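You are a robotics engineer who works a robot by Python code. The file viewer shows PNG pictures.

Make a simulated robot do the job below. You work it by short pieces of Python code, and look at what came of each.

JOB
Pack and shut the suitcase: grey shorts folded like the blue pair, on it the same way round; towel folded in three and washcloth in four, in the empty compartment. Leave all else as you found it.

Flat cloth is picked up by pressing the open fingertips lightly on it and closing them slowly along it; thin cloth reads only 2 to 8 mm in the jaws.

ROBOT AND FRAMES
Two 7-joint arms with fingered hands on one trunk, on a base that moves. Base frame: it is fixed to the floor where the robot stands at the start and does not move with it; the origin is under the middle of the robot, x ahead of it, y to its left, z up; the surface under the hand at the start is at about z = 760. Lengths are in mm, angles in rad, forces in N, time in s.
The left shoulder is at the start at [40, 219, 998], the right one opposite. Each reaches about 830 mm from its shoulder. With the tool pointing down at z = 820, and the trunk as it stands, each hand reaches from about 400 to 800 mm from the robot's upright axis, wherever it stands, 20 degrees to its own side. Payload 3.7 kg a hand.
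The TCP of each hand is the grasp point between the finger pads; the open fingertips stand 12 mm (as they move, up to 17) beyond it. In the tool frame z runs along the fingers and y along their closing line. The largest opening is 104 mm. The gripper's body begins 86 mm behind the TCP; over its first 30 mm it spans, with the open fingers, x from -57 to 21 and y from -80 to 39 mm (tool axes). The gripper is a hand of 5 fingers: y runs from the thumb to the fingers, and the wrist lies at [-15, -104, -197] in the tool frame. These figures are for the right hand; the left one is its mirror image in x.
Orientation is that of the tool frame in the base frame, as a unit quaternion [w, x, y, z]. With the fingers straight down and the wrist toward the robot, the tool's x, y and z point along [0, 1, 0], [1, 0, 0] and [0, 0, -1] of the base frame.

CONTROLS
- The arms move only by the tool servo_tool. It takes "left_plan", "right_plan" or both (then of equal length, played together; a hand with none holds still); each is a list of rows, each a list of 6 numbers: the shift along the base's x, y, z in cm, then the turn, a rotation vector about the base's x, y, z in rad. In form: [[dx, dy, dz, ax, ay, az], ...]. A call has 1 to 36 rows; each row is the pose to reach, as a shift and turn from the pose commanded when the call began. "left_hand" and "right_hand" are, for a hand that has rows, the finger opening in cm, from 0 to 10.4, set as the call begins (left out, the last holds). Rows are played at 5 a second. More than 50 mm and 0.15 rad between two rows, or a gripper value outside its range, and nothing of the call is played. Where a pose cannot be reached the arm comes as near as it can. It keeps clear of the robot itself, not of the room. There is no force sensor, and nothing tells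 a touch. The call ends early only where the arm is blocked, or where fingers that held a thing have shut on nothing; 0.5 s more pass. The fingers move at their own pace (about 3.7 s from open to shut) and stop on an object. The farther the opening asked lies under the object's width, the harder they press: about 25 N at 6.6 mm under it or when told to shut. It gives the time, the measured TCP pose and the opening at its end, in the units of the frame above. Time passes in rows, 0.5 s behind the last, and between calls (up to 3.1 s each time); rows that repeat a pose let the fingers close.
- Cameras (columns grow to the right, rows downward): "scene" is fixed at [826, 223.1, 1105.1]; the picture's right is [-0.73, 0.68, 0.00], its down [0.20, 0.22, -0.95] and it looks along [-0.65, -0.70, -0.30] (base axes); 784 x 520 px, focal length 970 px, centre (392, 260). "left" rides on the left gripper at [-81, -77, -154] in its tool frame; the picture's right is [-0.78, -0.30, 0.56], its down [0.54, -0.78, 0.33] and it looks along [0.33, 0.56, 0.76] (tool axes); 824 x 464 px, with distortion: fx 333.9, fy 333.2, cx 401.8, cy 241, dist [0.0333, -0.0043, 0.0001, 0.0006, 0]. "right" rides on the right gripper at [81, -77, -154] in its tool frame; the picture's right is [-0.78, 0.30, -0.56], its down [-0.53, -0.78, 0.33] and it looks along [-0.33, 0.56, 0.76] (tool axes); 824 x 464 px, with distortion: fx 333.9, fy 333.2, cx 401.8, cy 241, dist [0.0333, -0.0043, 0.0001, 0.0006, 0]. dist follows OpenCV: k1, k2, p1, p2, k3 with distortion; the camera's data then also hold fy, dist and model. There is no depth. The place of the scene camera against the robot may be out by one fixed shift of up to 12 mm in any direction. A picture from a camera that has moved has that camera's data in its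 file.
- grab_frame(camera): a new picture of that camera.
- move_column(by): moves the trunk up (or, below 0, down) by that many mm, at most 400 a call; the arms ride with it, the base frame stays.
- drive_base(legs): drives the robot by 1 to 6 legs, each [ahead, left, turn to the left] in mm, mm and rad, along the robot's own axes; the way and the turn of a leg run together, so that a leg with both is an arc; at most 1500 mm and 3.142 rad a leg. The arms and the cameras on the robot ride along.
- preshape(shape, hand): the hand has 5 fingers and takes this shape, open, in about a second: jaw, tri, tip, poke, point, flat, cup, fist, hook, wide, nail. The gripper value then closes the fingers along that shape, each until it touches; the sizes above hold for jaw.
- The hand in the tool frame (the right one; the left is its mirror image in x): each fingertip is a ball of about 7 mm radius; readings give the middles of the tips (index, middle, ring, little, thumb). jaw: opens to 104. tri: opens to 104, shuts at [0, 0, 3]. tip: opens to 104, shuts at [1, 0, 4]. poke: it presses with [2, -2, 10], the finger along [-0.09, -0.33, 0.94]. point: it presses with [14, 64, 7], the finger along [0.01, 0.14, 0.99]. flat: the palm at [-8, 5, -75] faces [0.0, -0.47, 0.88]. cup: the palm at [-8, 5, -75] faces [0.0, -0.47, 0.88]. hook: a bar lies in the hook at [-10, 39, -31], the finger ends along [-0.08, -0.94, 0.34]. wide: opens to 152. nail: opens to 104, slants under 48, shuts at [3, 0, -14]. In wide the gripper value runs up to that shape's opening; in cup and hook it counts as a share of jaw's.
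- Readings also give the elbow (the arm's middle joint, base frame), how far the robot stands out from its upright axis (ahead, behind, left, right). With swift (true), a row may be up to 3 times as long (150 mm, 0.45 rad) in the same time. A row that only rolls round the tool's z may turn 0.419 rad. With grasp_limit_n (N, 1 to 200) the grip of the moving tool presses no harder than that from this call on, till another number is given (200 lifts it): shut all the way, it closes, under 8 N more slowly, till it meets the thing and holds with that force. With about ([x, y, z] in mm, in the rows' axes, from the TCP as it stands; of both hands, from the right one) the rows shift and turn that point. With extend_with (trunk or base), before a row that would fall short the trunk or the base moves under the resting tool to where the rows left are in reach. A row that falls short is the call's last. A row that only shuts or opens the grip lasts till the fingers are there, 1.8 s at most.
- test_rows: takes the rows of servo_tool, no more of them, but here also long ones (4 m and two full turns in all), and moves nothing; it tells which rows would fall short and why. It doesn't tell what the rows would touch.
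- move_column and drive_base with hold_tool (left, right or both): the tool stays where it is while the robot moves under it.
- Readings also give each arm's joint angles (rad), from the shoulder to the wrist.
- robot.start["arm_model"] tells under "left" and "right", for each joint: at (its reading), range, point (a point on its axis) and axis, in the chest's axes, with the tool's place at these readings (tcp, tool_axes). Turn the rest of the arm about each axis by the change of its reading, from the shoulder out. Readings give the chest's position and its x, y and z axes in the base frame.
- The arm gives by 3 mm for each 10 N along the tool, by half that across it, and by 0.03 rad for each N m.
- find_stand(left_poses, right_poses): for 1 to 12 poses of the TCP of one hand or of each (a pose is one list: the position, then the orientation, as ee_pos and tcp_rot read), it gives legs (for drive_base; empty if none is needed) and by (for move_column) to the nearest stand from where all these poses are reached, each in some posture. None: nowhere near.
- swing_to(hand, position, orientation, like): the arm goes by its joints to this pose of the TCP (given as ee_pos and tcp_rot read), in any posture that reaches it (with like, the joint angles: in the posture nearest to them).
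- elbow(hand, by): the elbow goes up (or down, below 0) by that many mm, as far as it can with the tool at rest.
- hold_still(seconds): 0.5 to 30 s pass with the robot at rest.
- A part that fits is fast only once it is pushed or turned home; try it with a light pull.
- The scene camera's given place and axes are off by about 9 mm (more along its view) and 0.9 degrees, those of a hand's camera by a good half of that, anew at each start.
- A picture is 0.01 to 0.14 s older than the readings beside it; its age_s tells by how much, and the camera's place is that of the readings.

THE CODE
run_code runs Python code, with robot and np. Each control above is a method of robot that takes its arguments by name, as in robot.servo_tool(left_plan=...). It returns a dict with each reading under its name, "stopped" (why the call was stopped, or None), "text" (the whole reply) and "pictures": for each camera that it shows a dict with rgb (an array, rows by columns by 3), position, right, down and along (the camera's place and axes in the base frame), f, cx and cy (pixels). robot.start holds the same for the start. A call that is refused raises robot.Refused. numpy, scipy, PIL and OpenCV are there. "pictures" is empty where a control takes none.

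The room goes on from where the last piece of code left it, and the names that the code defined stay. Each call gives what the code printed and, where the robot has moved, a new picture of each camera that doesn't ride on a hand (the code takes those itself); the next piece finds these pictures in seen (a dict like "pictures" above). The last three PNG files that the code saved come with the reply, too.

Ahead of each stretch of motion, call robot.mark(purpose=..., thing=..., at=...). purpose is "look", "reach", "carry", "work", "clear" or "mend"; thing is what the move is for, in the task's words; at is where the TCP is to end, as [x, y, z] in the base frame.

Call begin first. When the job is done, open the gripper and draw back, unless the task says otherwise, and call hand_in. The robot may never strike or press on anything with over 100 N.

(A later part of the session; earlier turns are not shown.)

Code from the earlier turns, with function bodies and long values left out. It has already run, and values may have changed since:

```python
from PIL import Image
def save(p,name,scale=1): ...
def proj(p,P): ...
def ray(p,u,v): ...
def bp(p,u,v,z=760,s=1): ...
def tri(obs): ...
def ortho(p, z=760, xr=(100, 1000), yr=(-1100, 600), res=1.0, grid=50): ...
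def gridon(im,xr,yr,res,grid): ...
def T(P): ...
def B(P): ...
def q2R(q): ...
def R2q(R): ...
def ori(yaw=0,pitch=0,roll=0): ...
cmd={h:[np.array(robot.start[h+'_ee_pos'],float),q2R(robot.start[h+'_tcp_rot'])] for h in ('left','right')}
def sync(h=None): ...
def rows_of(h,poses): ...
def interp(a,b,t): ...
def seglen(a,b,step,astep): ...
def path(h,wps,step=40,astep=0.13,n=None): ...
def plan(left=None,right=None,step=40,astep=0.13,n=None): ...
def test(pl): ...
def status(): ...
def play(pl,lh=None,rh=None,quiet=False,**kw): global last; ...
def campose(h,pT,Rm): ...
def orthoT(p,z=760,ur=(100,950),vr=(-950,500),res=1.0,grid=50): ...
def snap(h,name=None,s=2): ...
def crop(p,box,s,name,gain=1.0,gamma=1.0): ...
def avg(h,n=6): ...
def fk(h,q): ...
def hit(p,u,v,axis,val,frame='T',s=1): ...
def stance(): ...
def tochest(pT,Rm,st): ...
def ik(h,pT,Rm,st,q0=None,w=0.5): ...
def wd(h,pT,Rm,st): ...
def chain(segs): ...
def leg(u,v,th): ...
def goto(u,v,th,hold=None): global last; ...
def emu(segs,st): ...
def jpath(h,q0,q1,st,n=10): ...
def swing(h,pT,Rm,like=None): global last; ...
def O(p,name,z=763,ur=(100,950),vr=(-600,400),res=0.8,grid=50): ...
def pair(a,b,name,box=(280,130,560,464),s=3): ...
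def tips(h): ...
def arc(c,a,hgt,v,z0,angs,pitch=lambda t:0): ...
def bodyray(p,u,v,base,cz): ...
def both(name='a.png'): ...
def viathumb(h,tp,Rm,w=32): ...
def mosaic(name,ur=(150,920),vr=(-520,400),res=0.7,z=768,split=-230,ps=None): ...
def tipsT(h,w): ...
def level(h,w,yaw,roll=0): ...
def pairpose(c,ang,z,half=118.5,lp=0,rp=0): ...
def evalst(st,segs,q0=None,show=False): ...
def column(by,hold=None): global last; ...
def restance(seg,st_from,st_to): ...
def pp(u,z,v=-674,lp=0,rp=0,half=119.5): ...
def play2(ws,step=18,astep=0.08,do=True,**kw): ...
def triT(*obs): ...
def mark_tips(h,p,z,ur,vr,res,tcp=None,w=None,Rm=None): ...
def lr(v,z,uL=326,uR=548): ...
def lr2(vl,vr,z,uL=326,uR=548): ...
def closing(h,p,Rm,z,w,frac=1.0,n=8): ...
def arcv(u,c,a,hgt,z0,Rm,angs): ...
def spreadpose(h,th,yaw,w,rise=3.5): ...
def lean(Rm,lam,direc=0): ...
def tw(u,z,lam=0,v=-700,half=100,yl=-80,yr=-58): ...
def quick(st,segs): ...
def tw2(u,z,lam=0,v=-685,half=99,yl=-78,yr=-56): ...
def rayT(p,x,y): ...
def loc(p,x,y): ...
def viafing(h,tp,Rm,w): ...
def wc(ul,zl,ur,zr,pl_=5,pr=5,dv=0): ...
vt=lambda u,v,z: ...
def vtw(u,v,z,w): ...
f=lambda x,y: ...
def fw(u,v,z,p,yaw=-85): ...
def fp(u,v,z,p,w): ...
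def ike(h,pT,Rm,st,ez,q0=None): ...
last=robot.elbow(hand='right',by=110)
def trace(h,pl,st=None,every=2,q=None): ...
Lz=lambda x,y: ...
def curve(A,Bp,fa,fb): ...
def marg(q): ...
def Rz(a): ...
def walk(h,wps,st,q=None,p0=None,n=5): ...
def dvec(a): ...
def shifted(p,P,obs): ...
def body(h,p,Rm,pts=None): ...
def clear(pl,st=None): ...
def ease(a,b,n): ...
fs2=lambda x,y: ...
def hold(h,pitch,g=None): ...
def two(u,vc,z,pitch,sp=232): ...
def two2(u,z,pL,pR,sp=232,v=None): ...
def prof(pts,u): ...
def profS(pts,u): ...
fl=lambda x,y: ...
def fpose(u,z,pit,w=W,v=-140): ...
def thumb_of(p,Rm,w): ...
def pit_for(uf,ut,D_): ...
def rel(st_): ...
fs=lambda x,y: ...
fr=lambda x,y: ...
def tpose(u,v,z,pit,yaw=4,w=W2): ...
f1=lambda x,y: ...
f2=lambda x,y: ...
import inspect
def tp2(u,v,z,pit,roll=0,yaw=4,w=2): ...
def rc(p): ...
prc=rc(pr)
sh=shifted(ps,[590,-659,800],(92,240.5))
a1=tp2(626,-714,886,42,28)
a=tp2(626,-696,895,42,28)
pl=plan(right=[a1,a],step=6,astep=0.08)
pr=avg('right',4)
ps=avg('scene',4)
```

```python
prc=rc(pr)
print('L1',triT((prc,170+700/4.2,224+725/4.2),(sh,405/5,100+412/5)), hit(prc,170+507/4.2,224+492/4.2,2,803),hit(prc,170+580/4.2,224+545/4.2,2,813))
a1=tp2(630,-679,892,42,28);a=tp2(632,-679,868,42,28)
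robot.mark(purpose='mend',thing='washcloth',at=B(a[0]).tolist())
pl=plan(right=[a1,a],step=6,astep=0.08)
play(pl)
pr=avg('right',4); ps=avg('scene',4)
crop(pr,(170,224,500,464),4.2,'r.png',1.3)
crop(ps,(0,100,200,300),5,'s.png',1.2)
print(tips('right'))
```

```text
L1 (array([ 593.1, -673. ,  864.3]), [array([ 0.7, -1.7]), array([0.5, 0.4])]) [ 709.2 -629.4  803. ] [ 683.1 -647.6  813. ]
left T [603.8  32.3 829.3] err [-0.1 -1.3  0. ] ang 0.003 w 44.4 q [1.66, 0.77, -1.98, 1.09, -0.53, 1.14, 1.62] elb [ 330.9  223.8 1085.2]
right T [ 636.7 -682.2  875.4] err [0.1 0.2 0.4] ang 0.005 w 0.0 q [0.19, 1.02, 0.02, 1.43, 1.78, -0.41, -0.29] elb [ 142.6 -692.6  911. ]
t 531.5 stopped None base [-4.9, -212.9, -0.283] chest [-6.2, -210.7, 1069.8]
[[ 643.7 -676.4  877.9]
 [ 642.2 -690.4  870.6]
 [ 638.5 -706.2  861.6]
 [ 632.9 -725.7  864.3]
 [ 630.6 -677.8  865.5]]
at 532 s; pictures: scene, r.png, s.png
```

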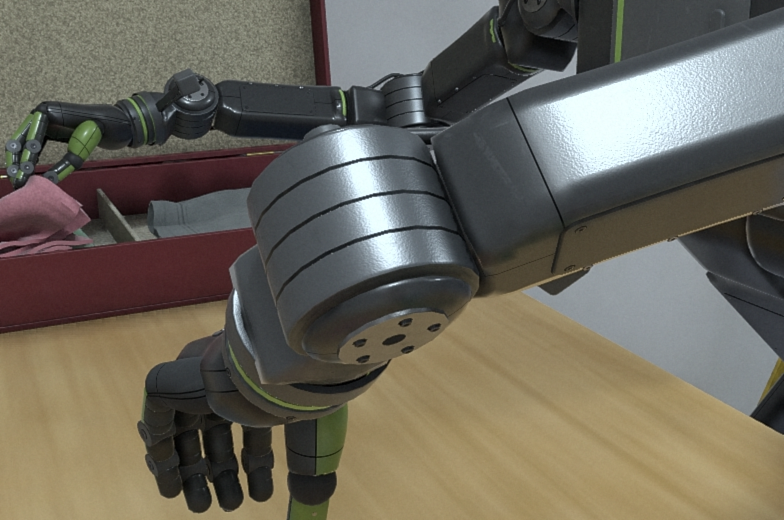

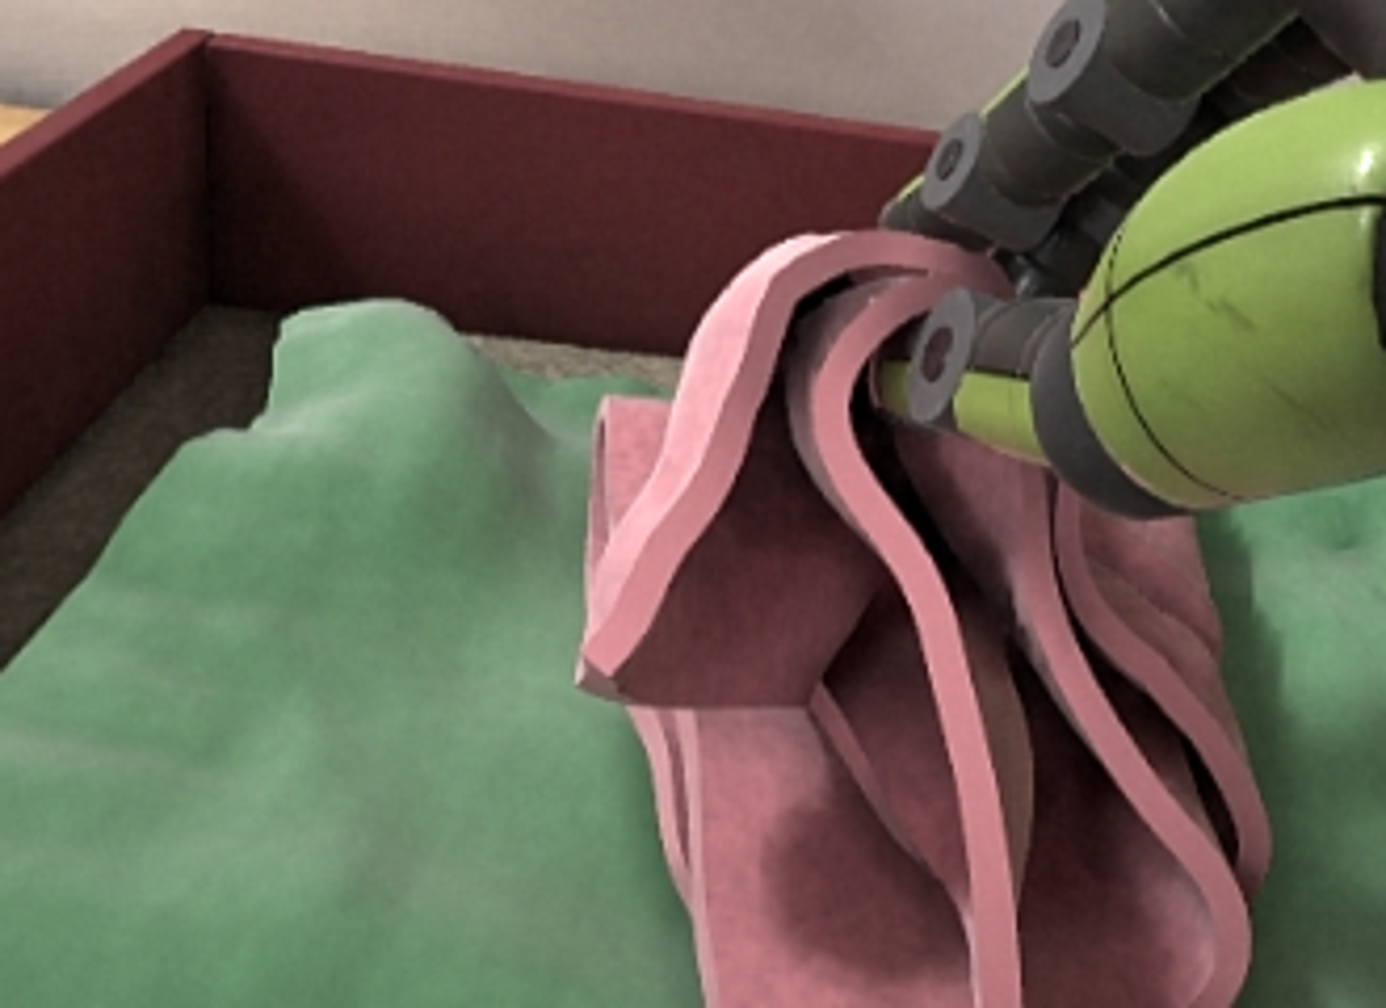

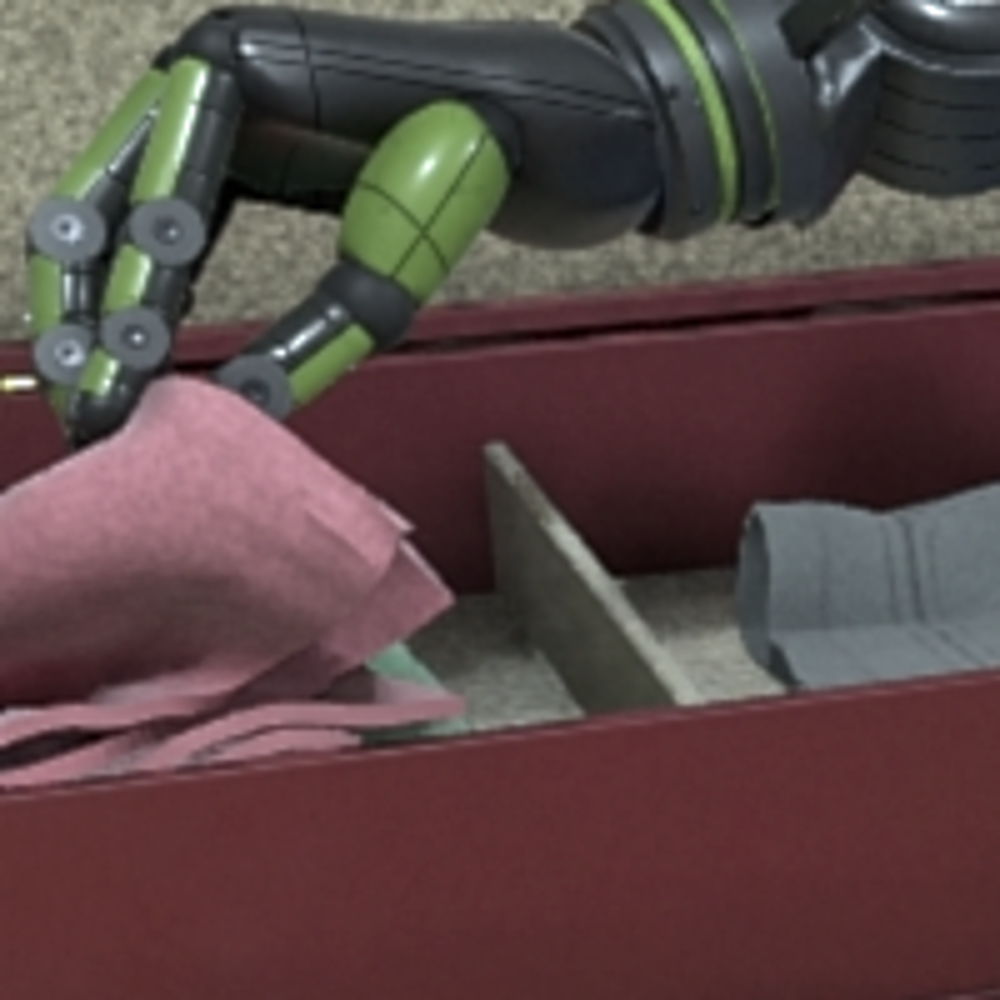

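```python
prc=rc(pr);print(T(prc['position']))
X=lambda x,y:(170+x/4.2,224+y/4.2)
print('L1',triT((prc,*X(585,665)),(sh,413/5,100+530/5)))
print('L2 mid',hit(prc,*X(820,685),2,806),hit(prc,*X(955,900),2,812),hit(prc,*X(712,1000),2,803),hit(prc,*X(695,712),2,803))
for v in (-700,-690,-680,-670,-660):
    P=hit(sh,453/5,100+603/5,1,v);print(P.round(),((np.array(proj(prc,B(P)))-[170,224])*4.2).round())
```

```text
[ 471.3 -653.3  964.3]
L1 (array([ 598.7, -641.6,  844.8]), [array([ 0.6, -1.4]), array([0.4, 0.4])])
L2 mid [ 638.4 -672.1  806. ] [ 599.2 -688.8  812. ] [ 592.  -660.9  803. ] [ 634.6 -654.3  803. ]
[ 583. -700.  813.] [1064. 1031.]
[ 585. -690.  815.] [980. 996.]
[ 586. -680.  818.] [895. 962.]
[ 588. -670.  820.] [810. 927.]
[ 589. -660.  823.] [723. 892.]
at 532 s; pictures: none, as the robot has not moved
```

```python
a1=tp2(630,-712,866,42,24);a2=tp2(627,-742,848,41,12);a=tp2(626,-758,824,38,0)
robot.mark(purpose='mend',thing='washcloth',at=B(a[0]).tolist())
pl=plan(right=[a1,a2,a],step=9,astep=0.07);print(len(pl['right']))
play(pl)
pr=avg('right',4); ps=avg('scene',4)
crop(pr,(150,170,480,410),4.2,'r.png',1.3)
crop(ps,(0,100,200,300),5,'s.png',1.2)
print(tips('right'))
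```

```text
11
left T [603.8  32.2 829.4] err [-0.1 -1.4  0.1] ang 0.002 w 44.4 q [1.66, 0.77, -1.98, 1.09, -0.53, 1.14, 1.62] elb [ 330.9  223.8 1085.2]
right T [ 630.5 -758.4  831.5] err [-0.3 -0.7 -0.1] ang 0.003 w 0.0 q [0.23, 0.99, 0.06, 1.26, 1.7, -0.51, -0.79] elb [ 151.3 -687.   906. ]
t 534.1 stopped None base [-4.9, -212.9, -0.283] chest [-6.3, -210.8, 1069.8]
[[ 637.6 -752.1  830.7]
 [ 636.  -767.8  831. ]
 [ 632.4 -786.   830.5]
 [ 627.2 -802.   842.3]
 [ 624.1 -759.7  820.3]]
at 534 s; pictures: scene, r.png, s.png
```

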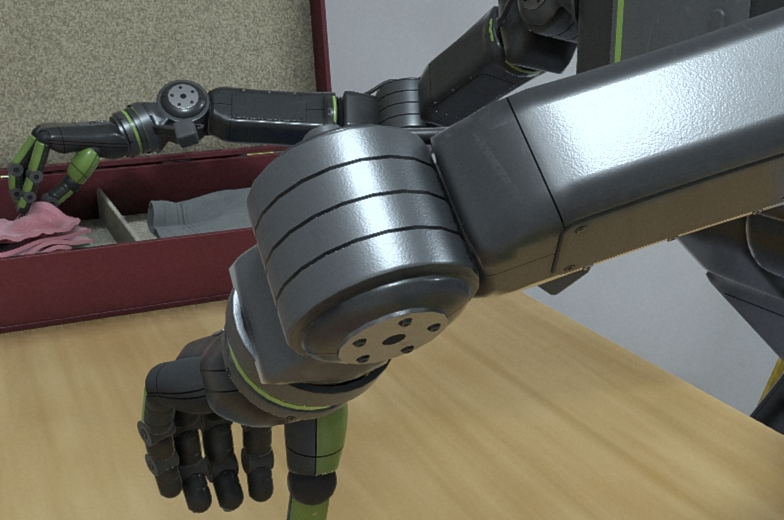

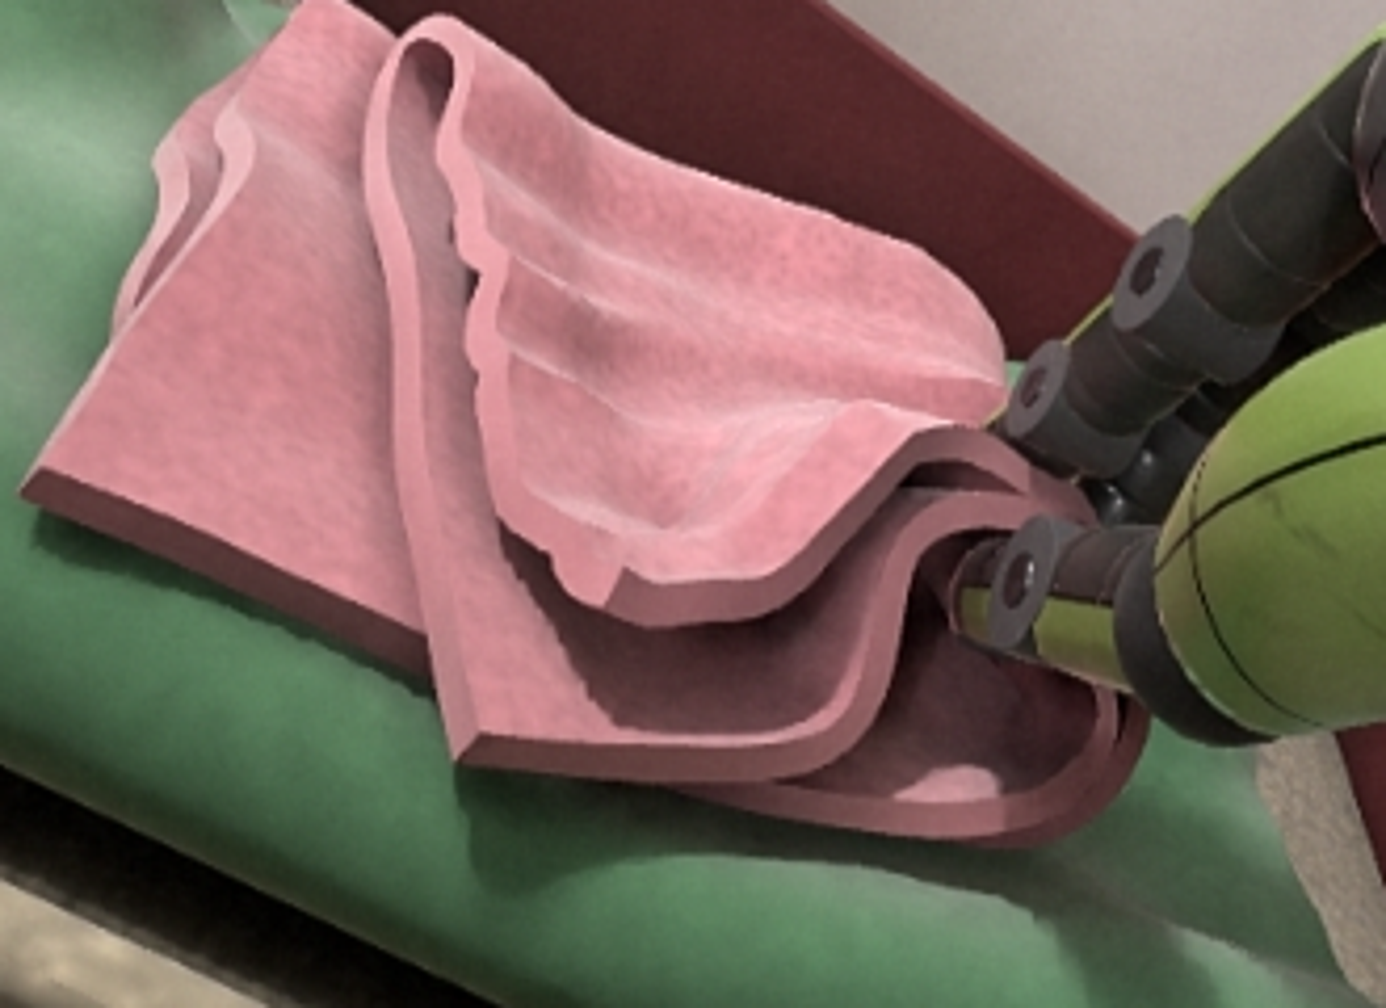

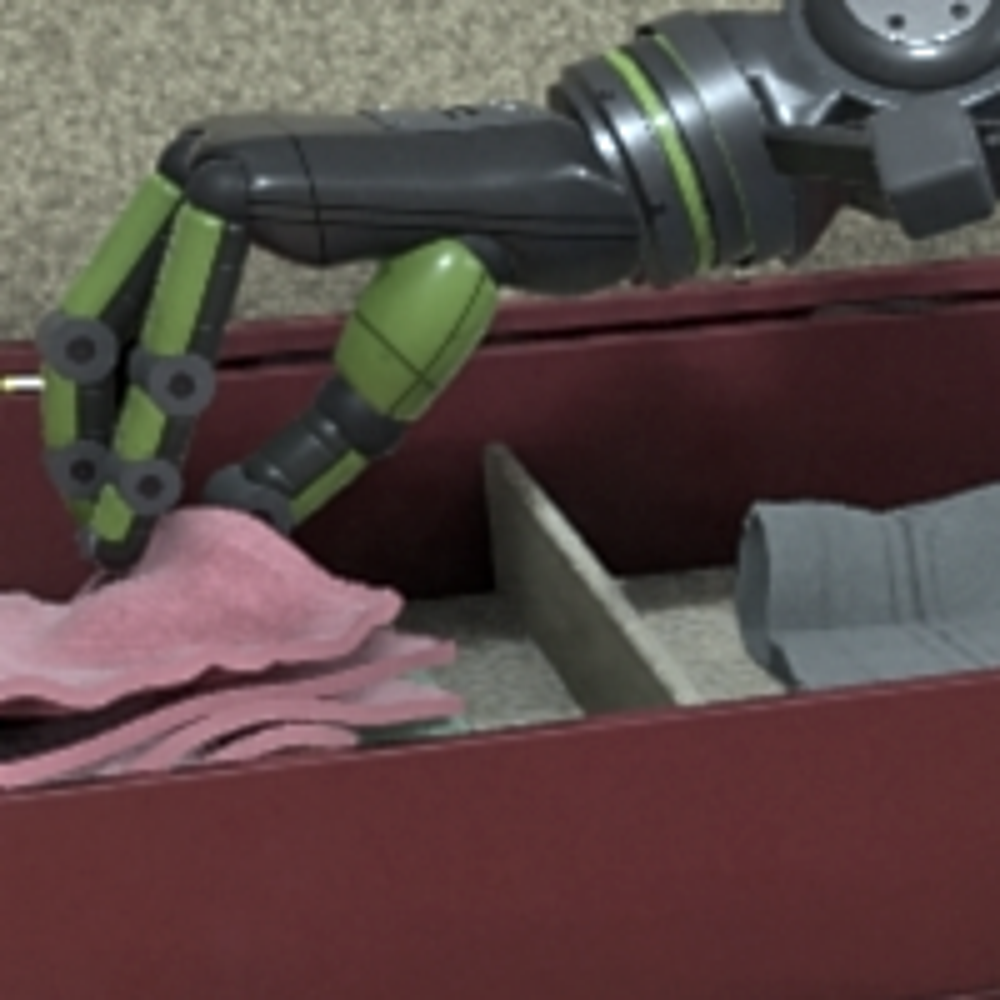

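```python
prc=rc(pr);X=lambda x,y:(150+x/4.2,170+y/4.2)
print('L3',triT((prc,*X(38,466)),(sh,460/5,100+698/5)));print('L2',triT((prc,*X(478,733)),(sh,455/5,100+642/5)));print('L1',triT((prc,*X(625,567)),(sh,395/5,100+590/5)))
rows=[]
for i,(u,v,z,pit) in enumerate([(625,-758,822,38),(624,-758,819,38),(621,-758,818,37),(615,-759,817,36),(606,-760,817,35),(596,-761,818,34),(586,-761,821,33),(578,-758,828,32),(574,-750,838,30),(574,-738,848,28),(576,-726,854,26)]):
    w=min(44,2+5.6*(i+0.5));p,Rm=tp2(u,v,z,pit,0,4,w);rows.append((B(p),Rm))
pl={'right':rows};o=trace('right',pl,every=3)
robot.mark(purpose='clear',thing='washcloth',at=rows[-1][0].tolist())
play(pl,rh=44)
pr=avg('right',4); ps=avg('scene',4)
crop(pr,(200,150,560,410),3.8,'r.png',1.3)
crop(ps,(0,100,200,300),5,'s.png',1.2)
print(tips('right'))
```

```text
L3 (array([ 588.8, -662.4,  799.5]), [array([ 2.1, -1.3]), array([0.5, 0.4])])
L2 (array([ 582. , -708.1,  800.9]), [array([ 0.5, -0.4]), array([0.1, 0.1])])
L1 (array([ 594.6, -711.2,  815.2]), [array([-1.5,  1.3]), array([-0.5, -0.6])])
0 [0.23, 0.98, 0.06, 1.26, 1.7, -0.51, -0.81] 0.0 elb [ 153. -687.  904.] tcp [ 631. -758.  830.]
3 [0.24, 1.01, 0.03, 1.27, 1.67, -0.52, -0.74] 0.0 elb [ 152. -692.  912.] tcp [ 628. -758.  830.]
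6 [0.13, 1.1, 0.06, 1.35, 1.64, -0.52, -0.62] 0.0 elb [ 132. -706.  931.] tcp [ 607. -760.  838.]
9 [0.12, 1.22, 0.01, 1.49, 1.48, -0.56, -0.29] 0.0 elb [ 126. -722.  967.] tcp [ 599. -736.  864.]
10 [0.18, 1.23, -0.04, 1.52, 1.4, -0.61, -0.19] 0.0 elb [ 132. -722.  971.] tcp [ 601. -724.  870.]
left T [603.9  32.2 829.2] err [-0.  -1.4 -0.1] ang 0.002 w 44.4 q [1.66, 0.77, -1.98, 1.09, -0.53, 1.14, 1.62] elb [ 330.9  223.8 1085.2]
right T [ 601.2 -725.1  870.6] err [ 0.  -0.9  1. ] ang 0.006 w 42.6 q [0.19, 1.27, -0.08, 1.52, 1.41, -0.58, -0.16] elb [ 129.1 -724.5  982. ]
t 536.7 stopped None base [-4.9, -212.9, -0.283] chest [-6.2, -210.7, 1070.1]
[[ 628.7 -718.1  879.2]
 [ 629.7 -734.5  879.7]
 [ 629.3 -751.3  882.8]
 [ 627.  -765.8  895.9]
 [ 574.5 -726.6  855.1]]
at 537 s; pictures: scene, r.png, s.png
```

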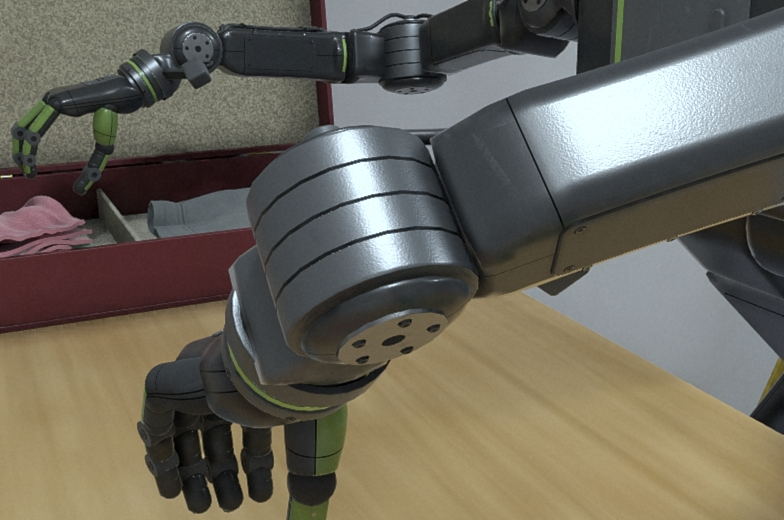

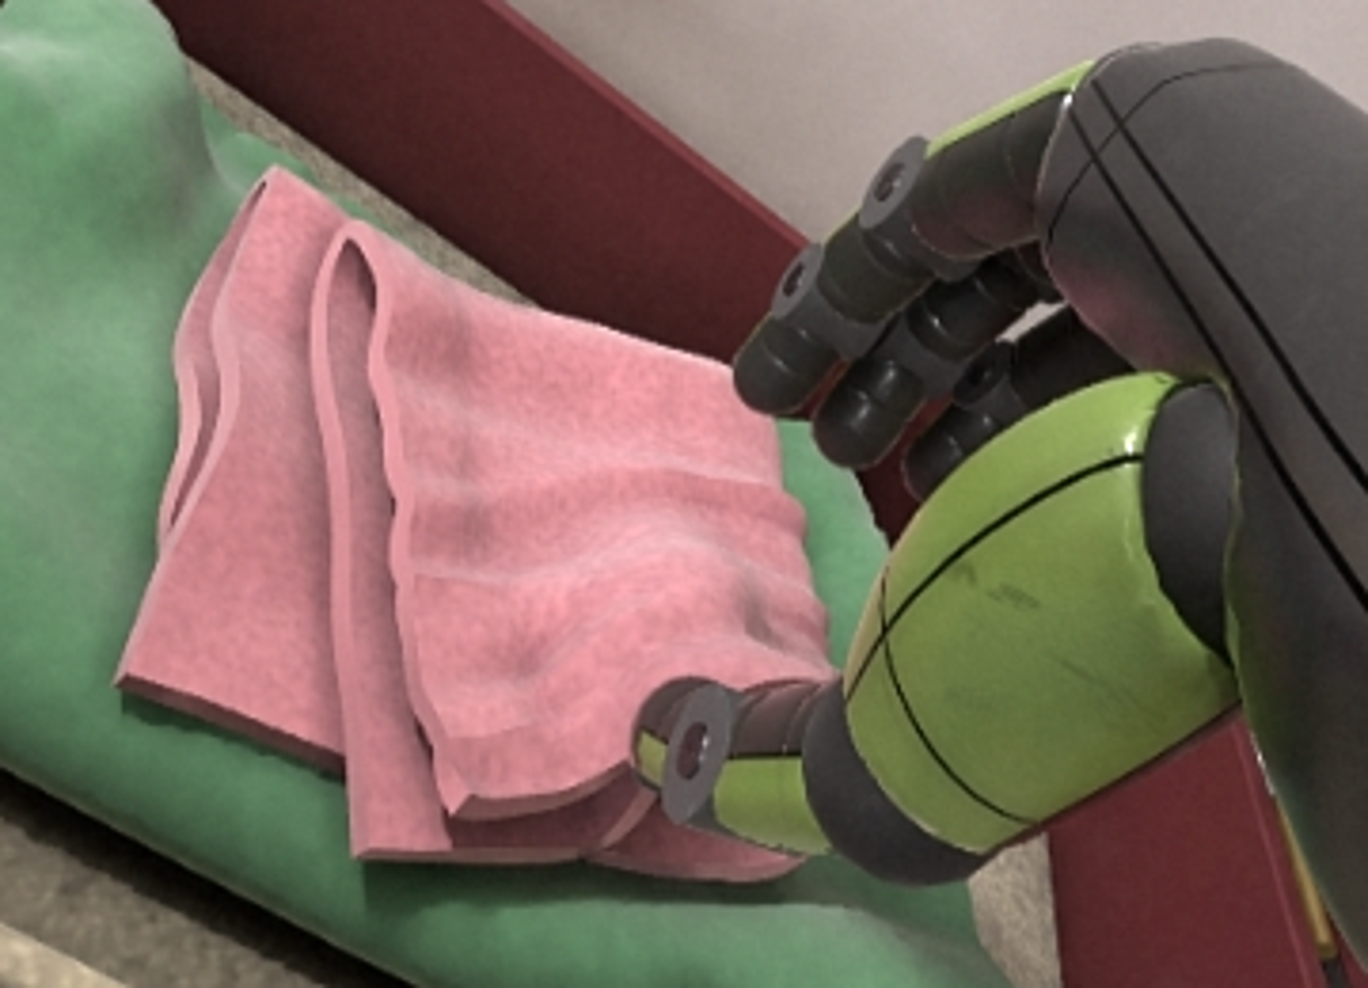

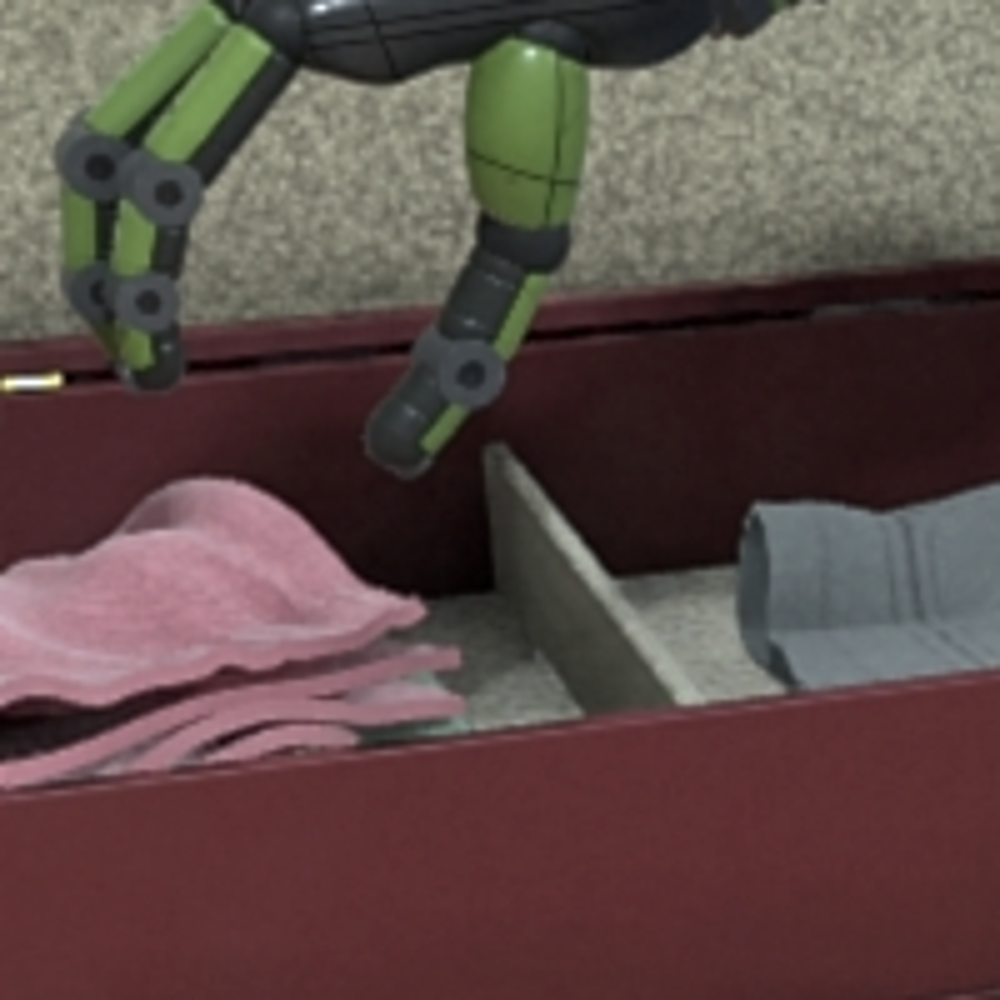

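```python
prA=prc;XA=lambda x,y:(150+x/4.2,170+y/4.2)
prB=rc(pr);XB=lambda x,y:(200+x/3.8,150+y/3.8)
print('top far-left',triT((prA,*XA(438,16)),(prB,*XB(352,222))))
print('bot far-left',triT((prA,*XA(320,-3)),(prB,*XB(275,167))))
print('L3 near',triT((prA,*XA(38,466)),(prB,*XB(124,674))),triT((prB,*XB(124,674)),(sh,460/5,100+698/5)))
print('L2 near',triT((prB,*XB(358,850)),(sh,460/5,100+648/5)))
print('L1 near',triT((prB,*XB(466,796)),(sh,418/5,100+598/5)))
print('far right',hit(prB,*XB(775,420),2,808),hit(prB,*XB(735,368),2,820),hit(prB,*XB(830,670),2,820))
print('L3 near edge',hit(prB,*XB(343,755),2,800),hit(prB,*XB(610,850),2,800),hit(prB,*XB(760,868),2,800))
print('L1 left edge',[hit(prB,*XB(*q),2,z).round().tolist() for q,z in (((385,300),820),((385,400),817),((408,500),817),((412,600),815),((430,700),812))])
print('L2 left edge',[hit(prB,*XB(*q),2,z).round().tolist() for q,z in (((328,300),808),((335,400),810),((350,500),810),((355,600),807),((360,700),804))])
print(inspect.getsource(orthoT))
im=orthoT(prB,810,(550,780),(-830,-600),0.22,20)
print(type(im))
(im if hasattr(im,'save') else Image.fromarray(im)).save('o.png')
```

```text
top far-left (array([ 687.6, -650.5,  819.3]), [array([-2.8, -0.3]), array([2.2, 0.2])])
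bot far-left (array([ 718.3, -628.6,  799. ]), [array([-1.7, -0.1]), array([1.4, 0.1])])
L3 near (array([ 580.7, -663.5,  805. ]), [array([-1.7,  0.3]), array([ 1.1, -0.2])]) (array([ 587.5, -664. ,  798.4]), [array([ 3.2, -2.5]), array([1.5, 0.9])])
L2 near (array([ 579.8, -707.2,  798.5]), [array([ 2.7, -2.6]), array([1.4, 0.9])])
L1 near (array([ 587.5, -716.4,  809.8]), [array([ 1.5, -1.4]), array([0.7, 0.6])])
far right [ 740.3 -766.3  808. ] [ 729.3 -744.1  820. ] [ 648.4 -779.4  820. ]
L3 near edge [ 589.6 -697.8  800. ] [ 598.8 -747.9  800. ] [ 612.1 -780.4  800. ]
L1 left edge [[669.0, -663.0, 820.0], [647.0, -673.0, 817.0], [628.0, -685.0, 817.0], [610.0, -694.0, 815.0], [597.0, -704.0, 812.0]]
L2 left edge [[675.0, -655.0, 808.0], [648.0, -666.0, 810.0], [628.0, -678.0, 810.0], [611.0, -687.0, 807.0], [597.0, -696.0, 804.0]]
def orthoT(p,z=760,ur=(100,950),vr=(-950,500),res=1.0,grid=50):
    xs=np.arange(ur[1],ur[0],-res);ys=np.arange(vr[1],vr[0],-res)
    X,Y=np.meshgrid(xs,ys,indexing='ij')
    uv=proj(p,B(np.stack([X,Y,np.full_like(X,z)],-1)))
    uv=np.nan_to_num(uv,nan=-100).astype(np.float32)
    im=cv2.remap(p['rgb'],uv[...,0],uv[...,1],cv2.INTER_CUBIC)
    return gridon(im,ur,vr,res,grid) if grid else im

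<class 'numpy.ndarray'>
at 537 s; pictures: o.png
```

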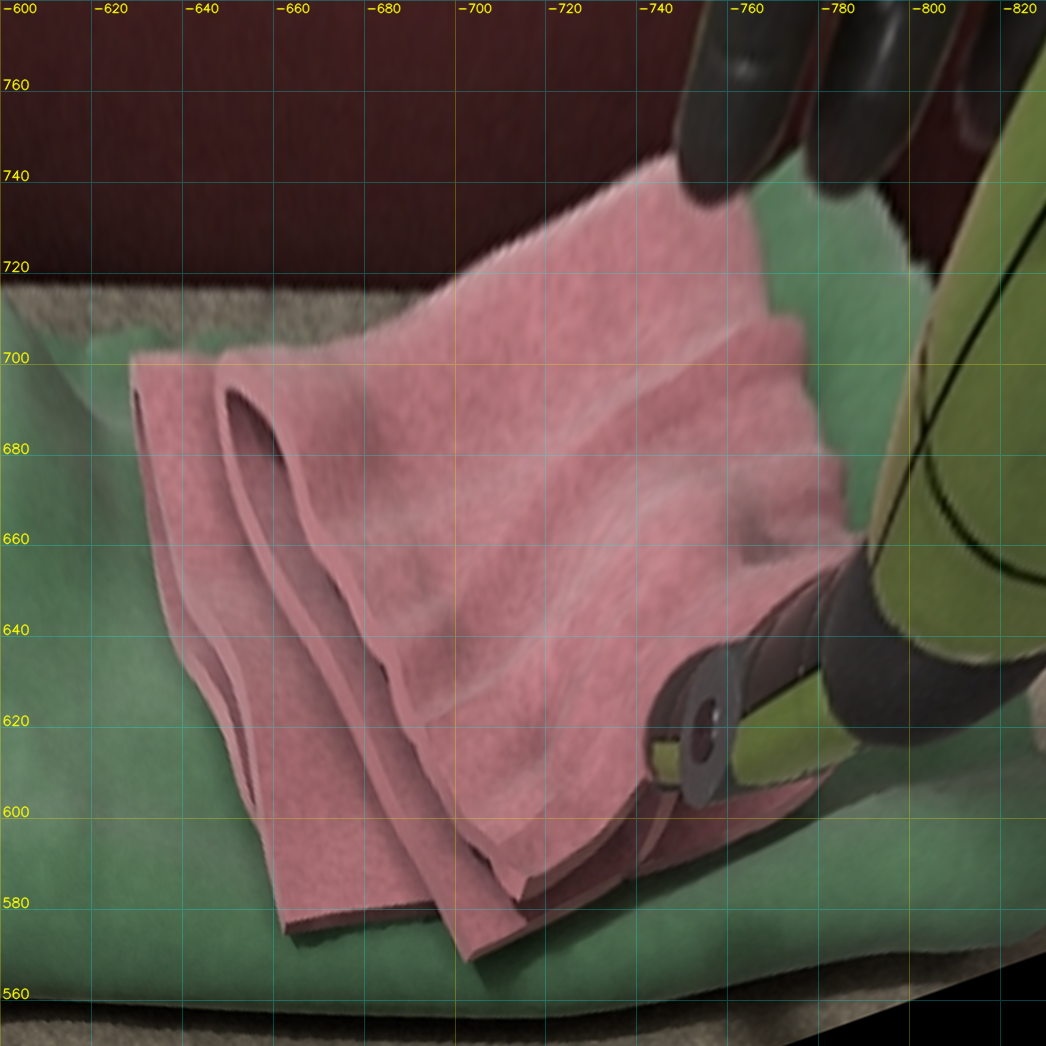

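```python
Wp=66
def flap(s,dz=0):
    "hand pose for share s of the flap's turn"
    th=np.radians(-13.0*s);c,s_=np.cos(th),np.sin(th)
    m0=np.array([633.5,-678.5]);m=m0+s*np.array([17,31.])
    r=np.array([604,-711.])-m0;t=m+np.array([c*r[0]-s_*r[1],s_*r[0]+c*r[1]])
    return tp2(t[0],t[1],809.5+dz,4.5,0,22.5-13.0*s,Wp)
A=flap(0);Au=flap(0,32);Am=flap(0,14)
print(flap(1))
pl=plan(right=[Au],step=14,astep=0.085)
pl['right']+=[(B(flap(0,d)[0]),A[1]) for d in (20,11,5,1.5,0)]
o=trace('right',pl,every=3);test(pl)
robot.mark(purpose='mend',thing='washcloth',at=B(A[0]).tolist())
play(pl,rh=Wp)
pr=avg('right',4); ps=avg('scene',4)
crop(pr,(220,150,580,410),3.8,'r.png',1.3)
crop(ps,(0,100,200,300),5,'s.png',1.2)
print(tips('right'))
```

```text
(array([ 654. , -665.9,  815.7]), array([[ 0.1,  1. ,  0.1],
       [ 1. , -0.1, -0. ],
       [ 0. ,  0.1, -1. ]]))
0 [0.34, 1.21, -0.16, 1.45, 1.44, -0.71, -0.28] 0.0 elb [ 150. -719.  970.] tcp [ 608. -719.  866.]
3 [0.73, 1.05, -0.35, 1.21, 1.41, -1.05, -0.5] 0.0 elb [ 215. -696.  963.] tcp [ 628. -705.  855.]
6 [0.93, 0.93, -0.45, 0.99, 1.36, -1.21, -0.65] 0.0 elb [ 260. -673.  968.] tcp [ 641. -696.  836.]
9 [0.89, 0.92, -0.45, 0.98, 1.37, -1.18, -0.68] 0.0 elb [ 259. -671.  961.] tcp [ 641. -696.  817.]
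10 [0.89, 0.92, -0.45, 0.97, 1.37, -1.18, -0.68] 0.0 elb [ 259. -671.  961.] tcp [ 641. -696.  816.]
every row is in reach
right fingertips at the last pose, as now bent (base frame): [[451.0, -837.0, 814.0], [453.0, -854.0, 814.0], [455.0, -871.0, 818.0], [458.0, -886.0, 830.0], [392.0, -850.0, 810.0]]
left T [603.9  32.4 829.4] err [-0.1 -1.2  0.1] ang 0.003 w 44.4 q [1.67, 0.77, -1.98, 1.1, -0.53, 1.14, 1.62] elb [ 329.8  224.3 1084.9]
right T [ 641.5 -696.   816. ] err [ 0.4 -0.4  0.3] ang 0.004 w 66.7 q [0.9, 0.93, -0.45, 0.97, 1.37, -1.18, -0.68] elb [ 258.2 -670.9  962. ]
t 539.2 stopped None base [-4.9, -212.9, -0.283] chest [-5.5, -210.6, 1070.2]
[[ 676.  -675.4  814.7]
 [ 682.4 -691.6  815.6]
 [ 688.9 -706.8  819.2]
 [ 695.5 -720.3  831. ]
 [ 603.6 -711.5  810.2]]
at 540 s; pictures: scene, r.png, s.png
```

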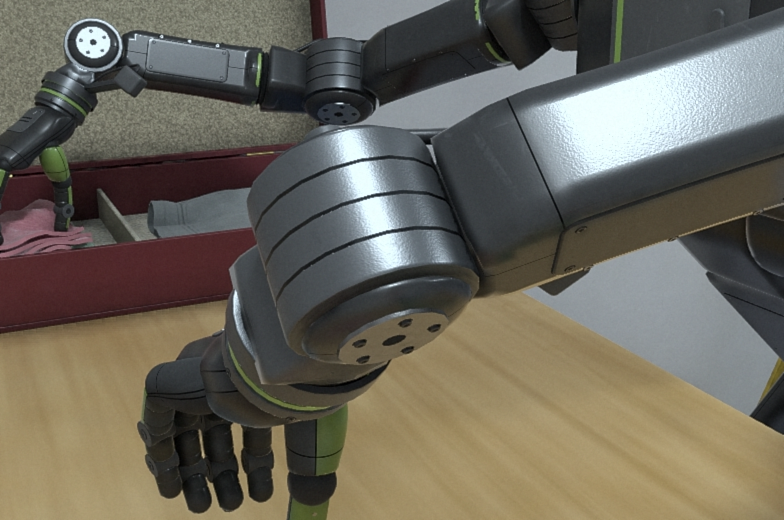

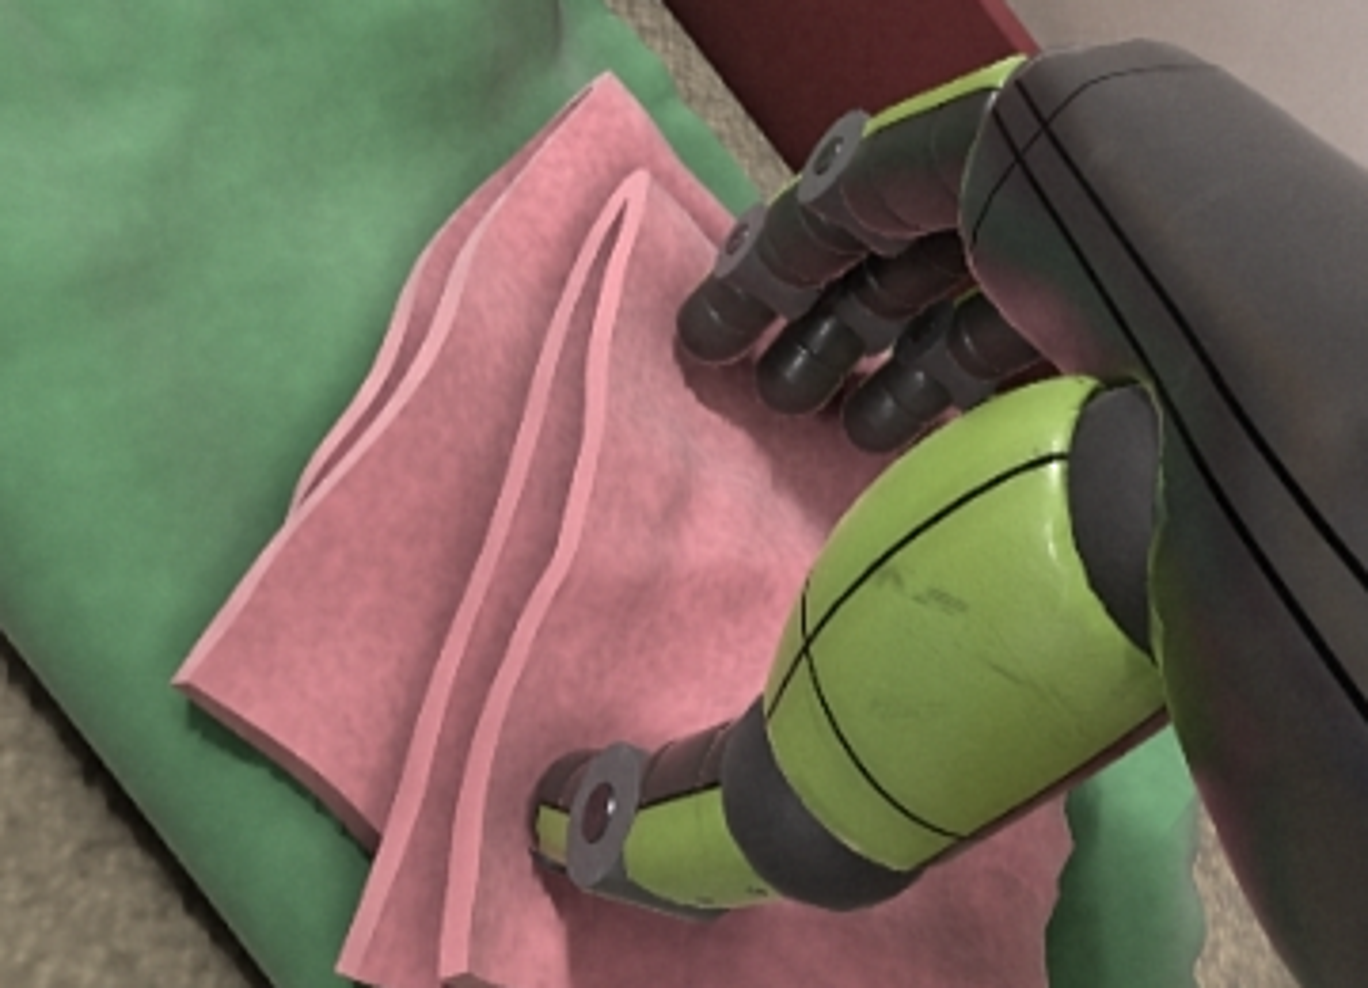

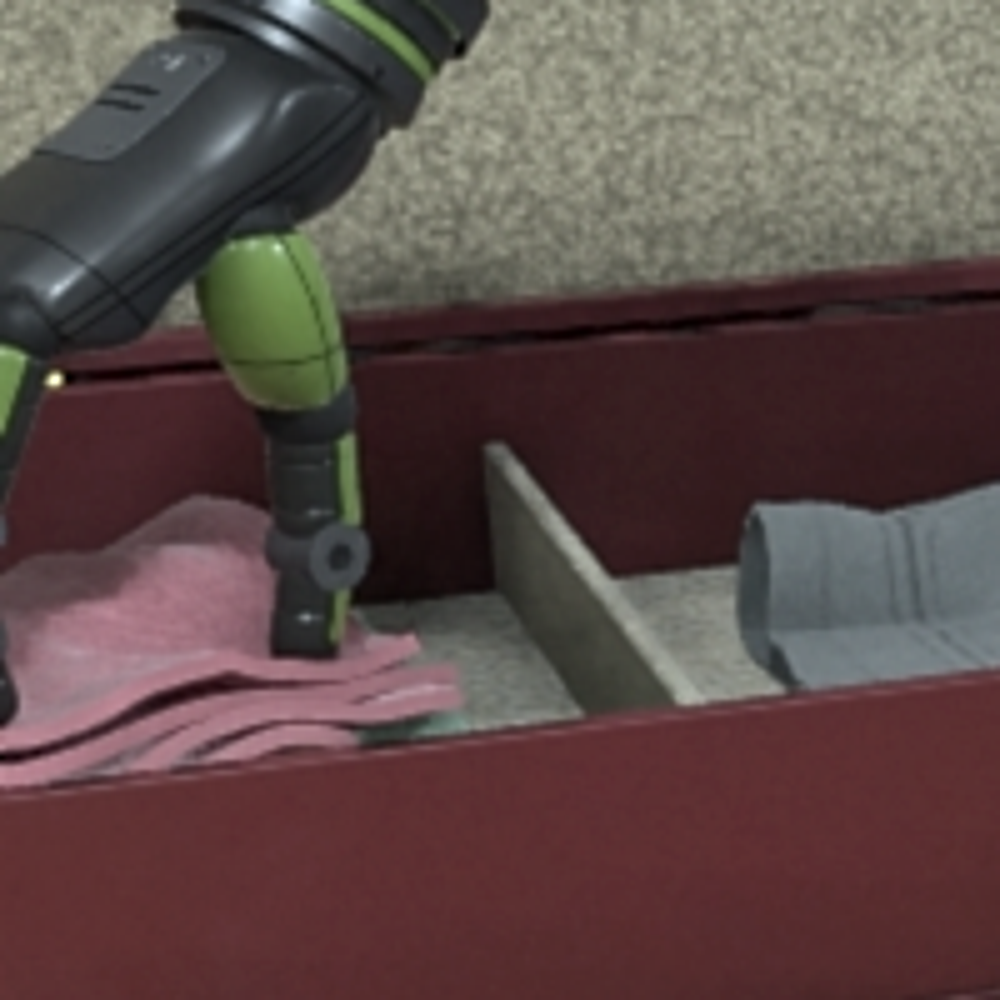

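```python
ss=[(0,-2),(0.04,-3.5),(0.13,-3.5),(0.25,-3.5),(0.37,-3.5),(0.46,-3.5),(0.5,-3.5)]
pl={'right':[(B(flap(*q)[0]),flap(*q)[1]) for q in ss]}
robot.mark(purpose='mend',thing='washcloth',at=B(flap(1)[0]).tolist())
play(pl)
pr=avg('right',4); ps=avg('scene',4)
crop(pr,(220,150,580,440),3.6,'r.png',1.3)
crop(ps,(0,100,200,300),5,'s.png',1.2)
print(tips('right'))
```

```text
left T [603.9  32.3 829.4] err [-0.1 -1.3  0.1] ang 0.002 w 44.4 q [1.67, 0.77, -1.98, 1.09, -0.53, 1.14, 1.62] elb [ 329.8  224.3 1084.9]
right T [ 647.5 -681.2  813. ] err [-0.1 -0.3  0.8] ang 0.006 w 65.5 q [0.86, 0.93, -0.47, 1.08, 1.28, -1.12, -0.46] elb [ 252.1 -671.6  956. ]
t 541.8 stopped None base [-4.9, -212.9, -0.283] chest [-5.6, -210.6, 1070.2]
[[ 684.1 -664.5  811.6]
 [ 688.7 -681.3  812.6]
 [ 693.4 -697.1  816.2]
 [ 698.5 -711.2  828. ]
 [ 609.3 -693.5  807.1]]
at 542 s; pictures: scene, r.png, s.png
```

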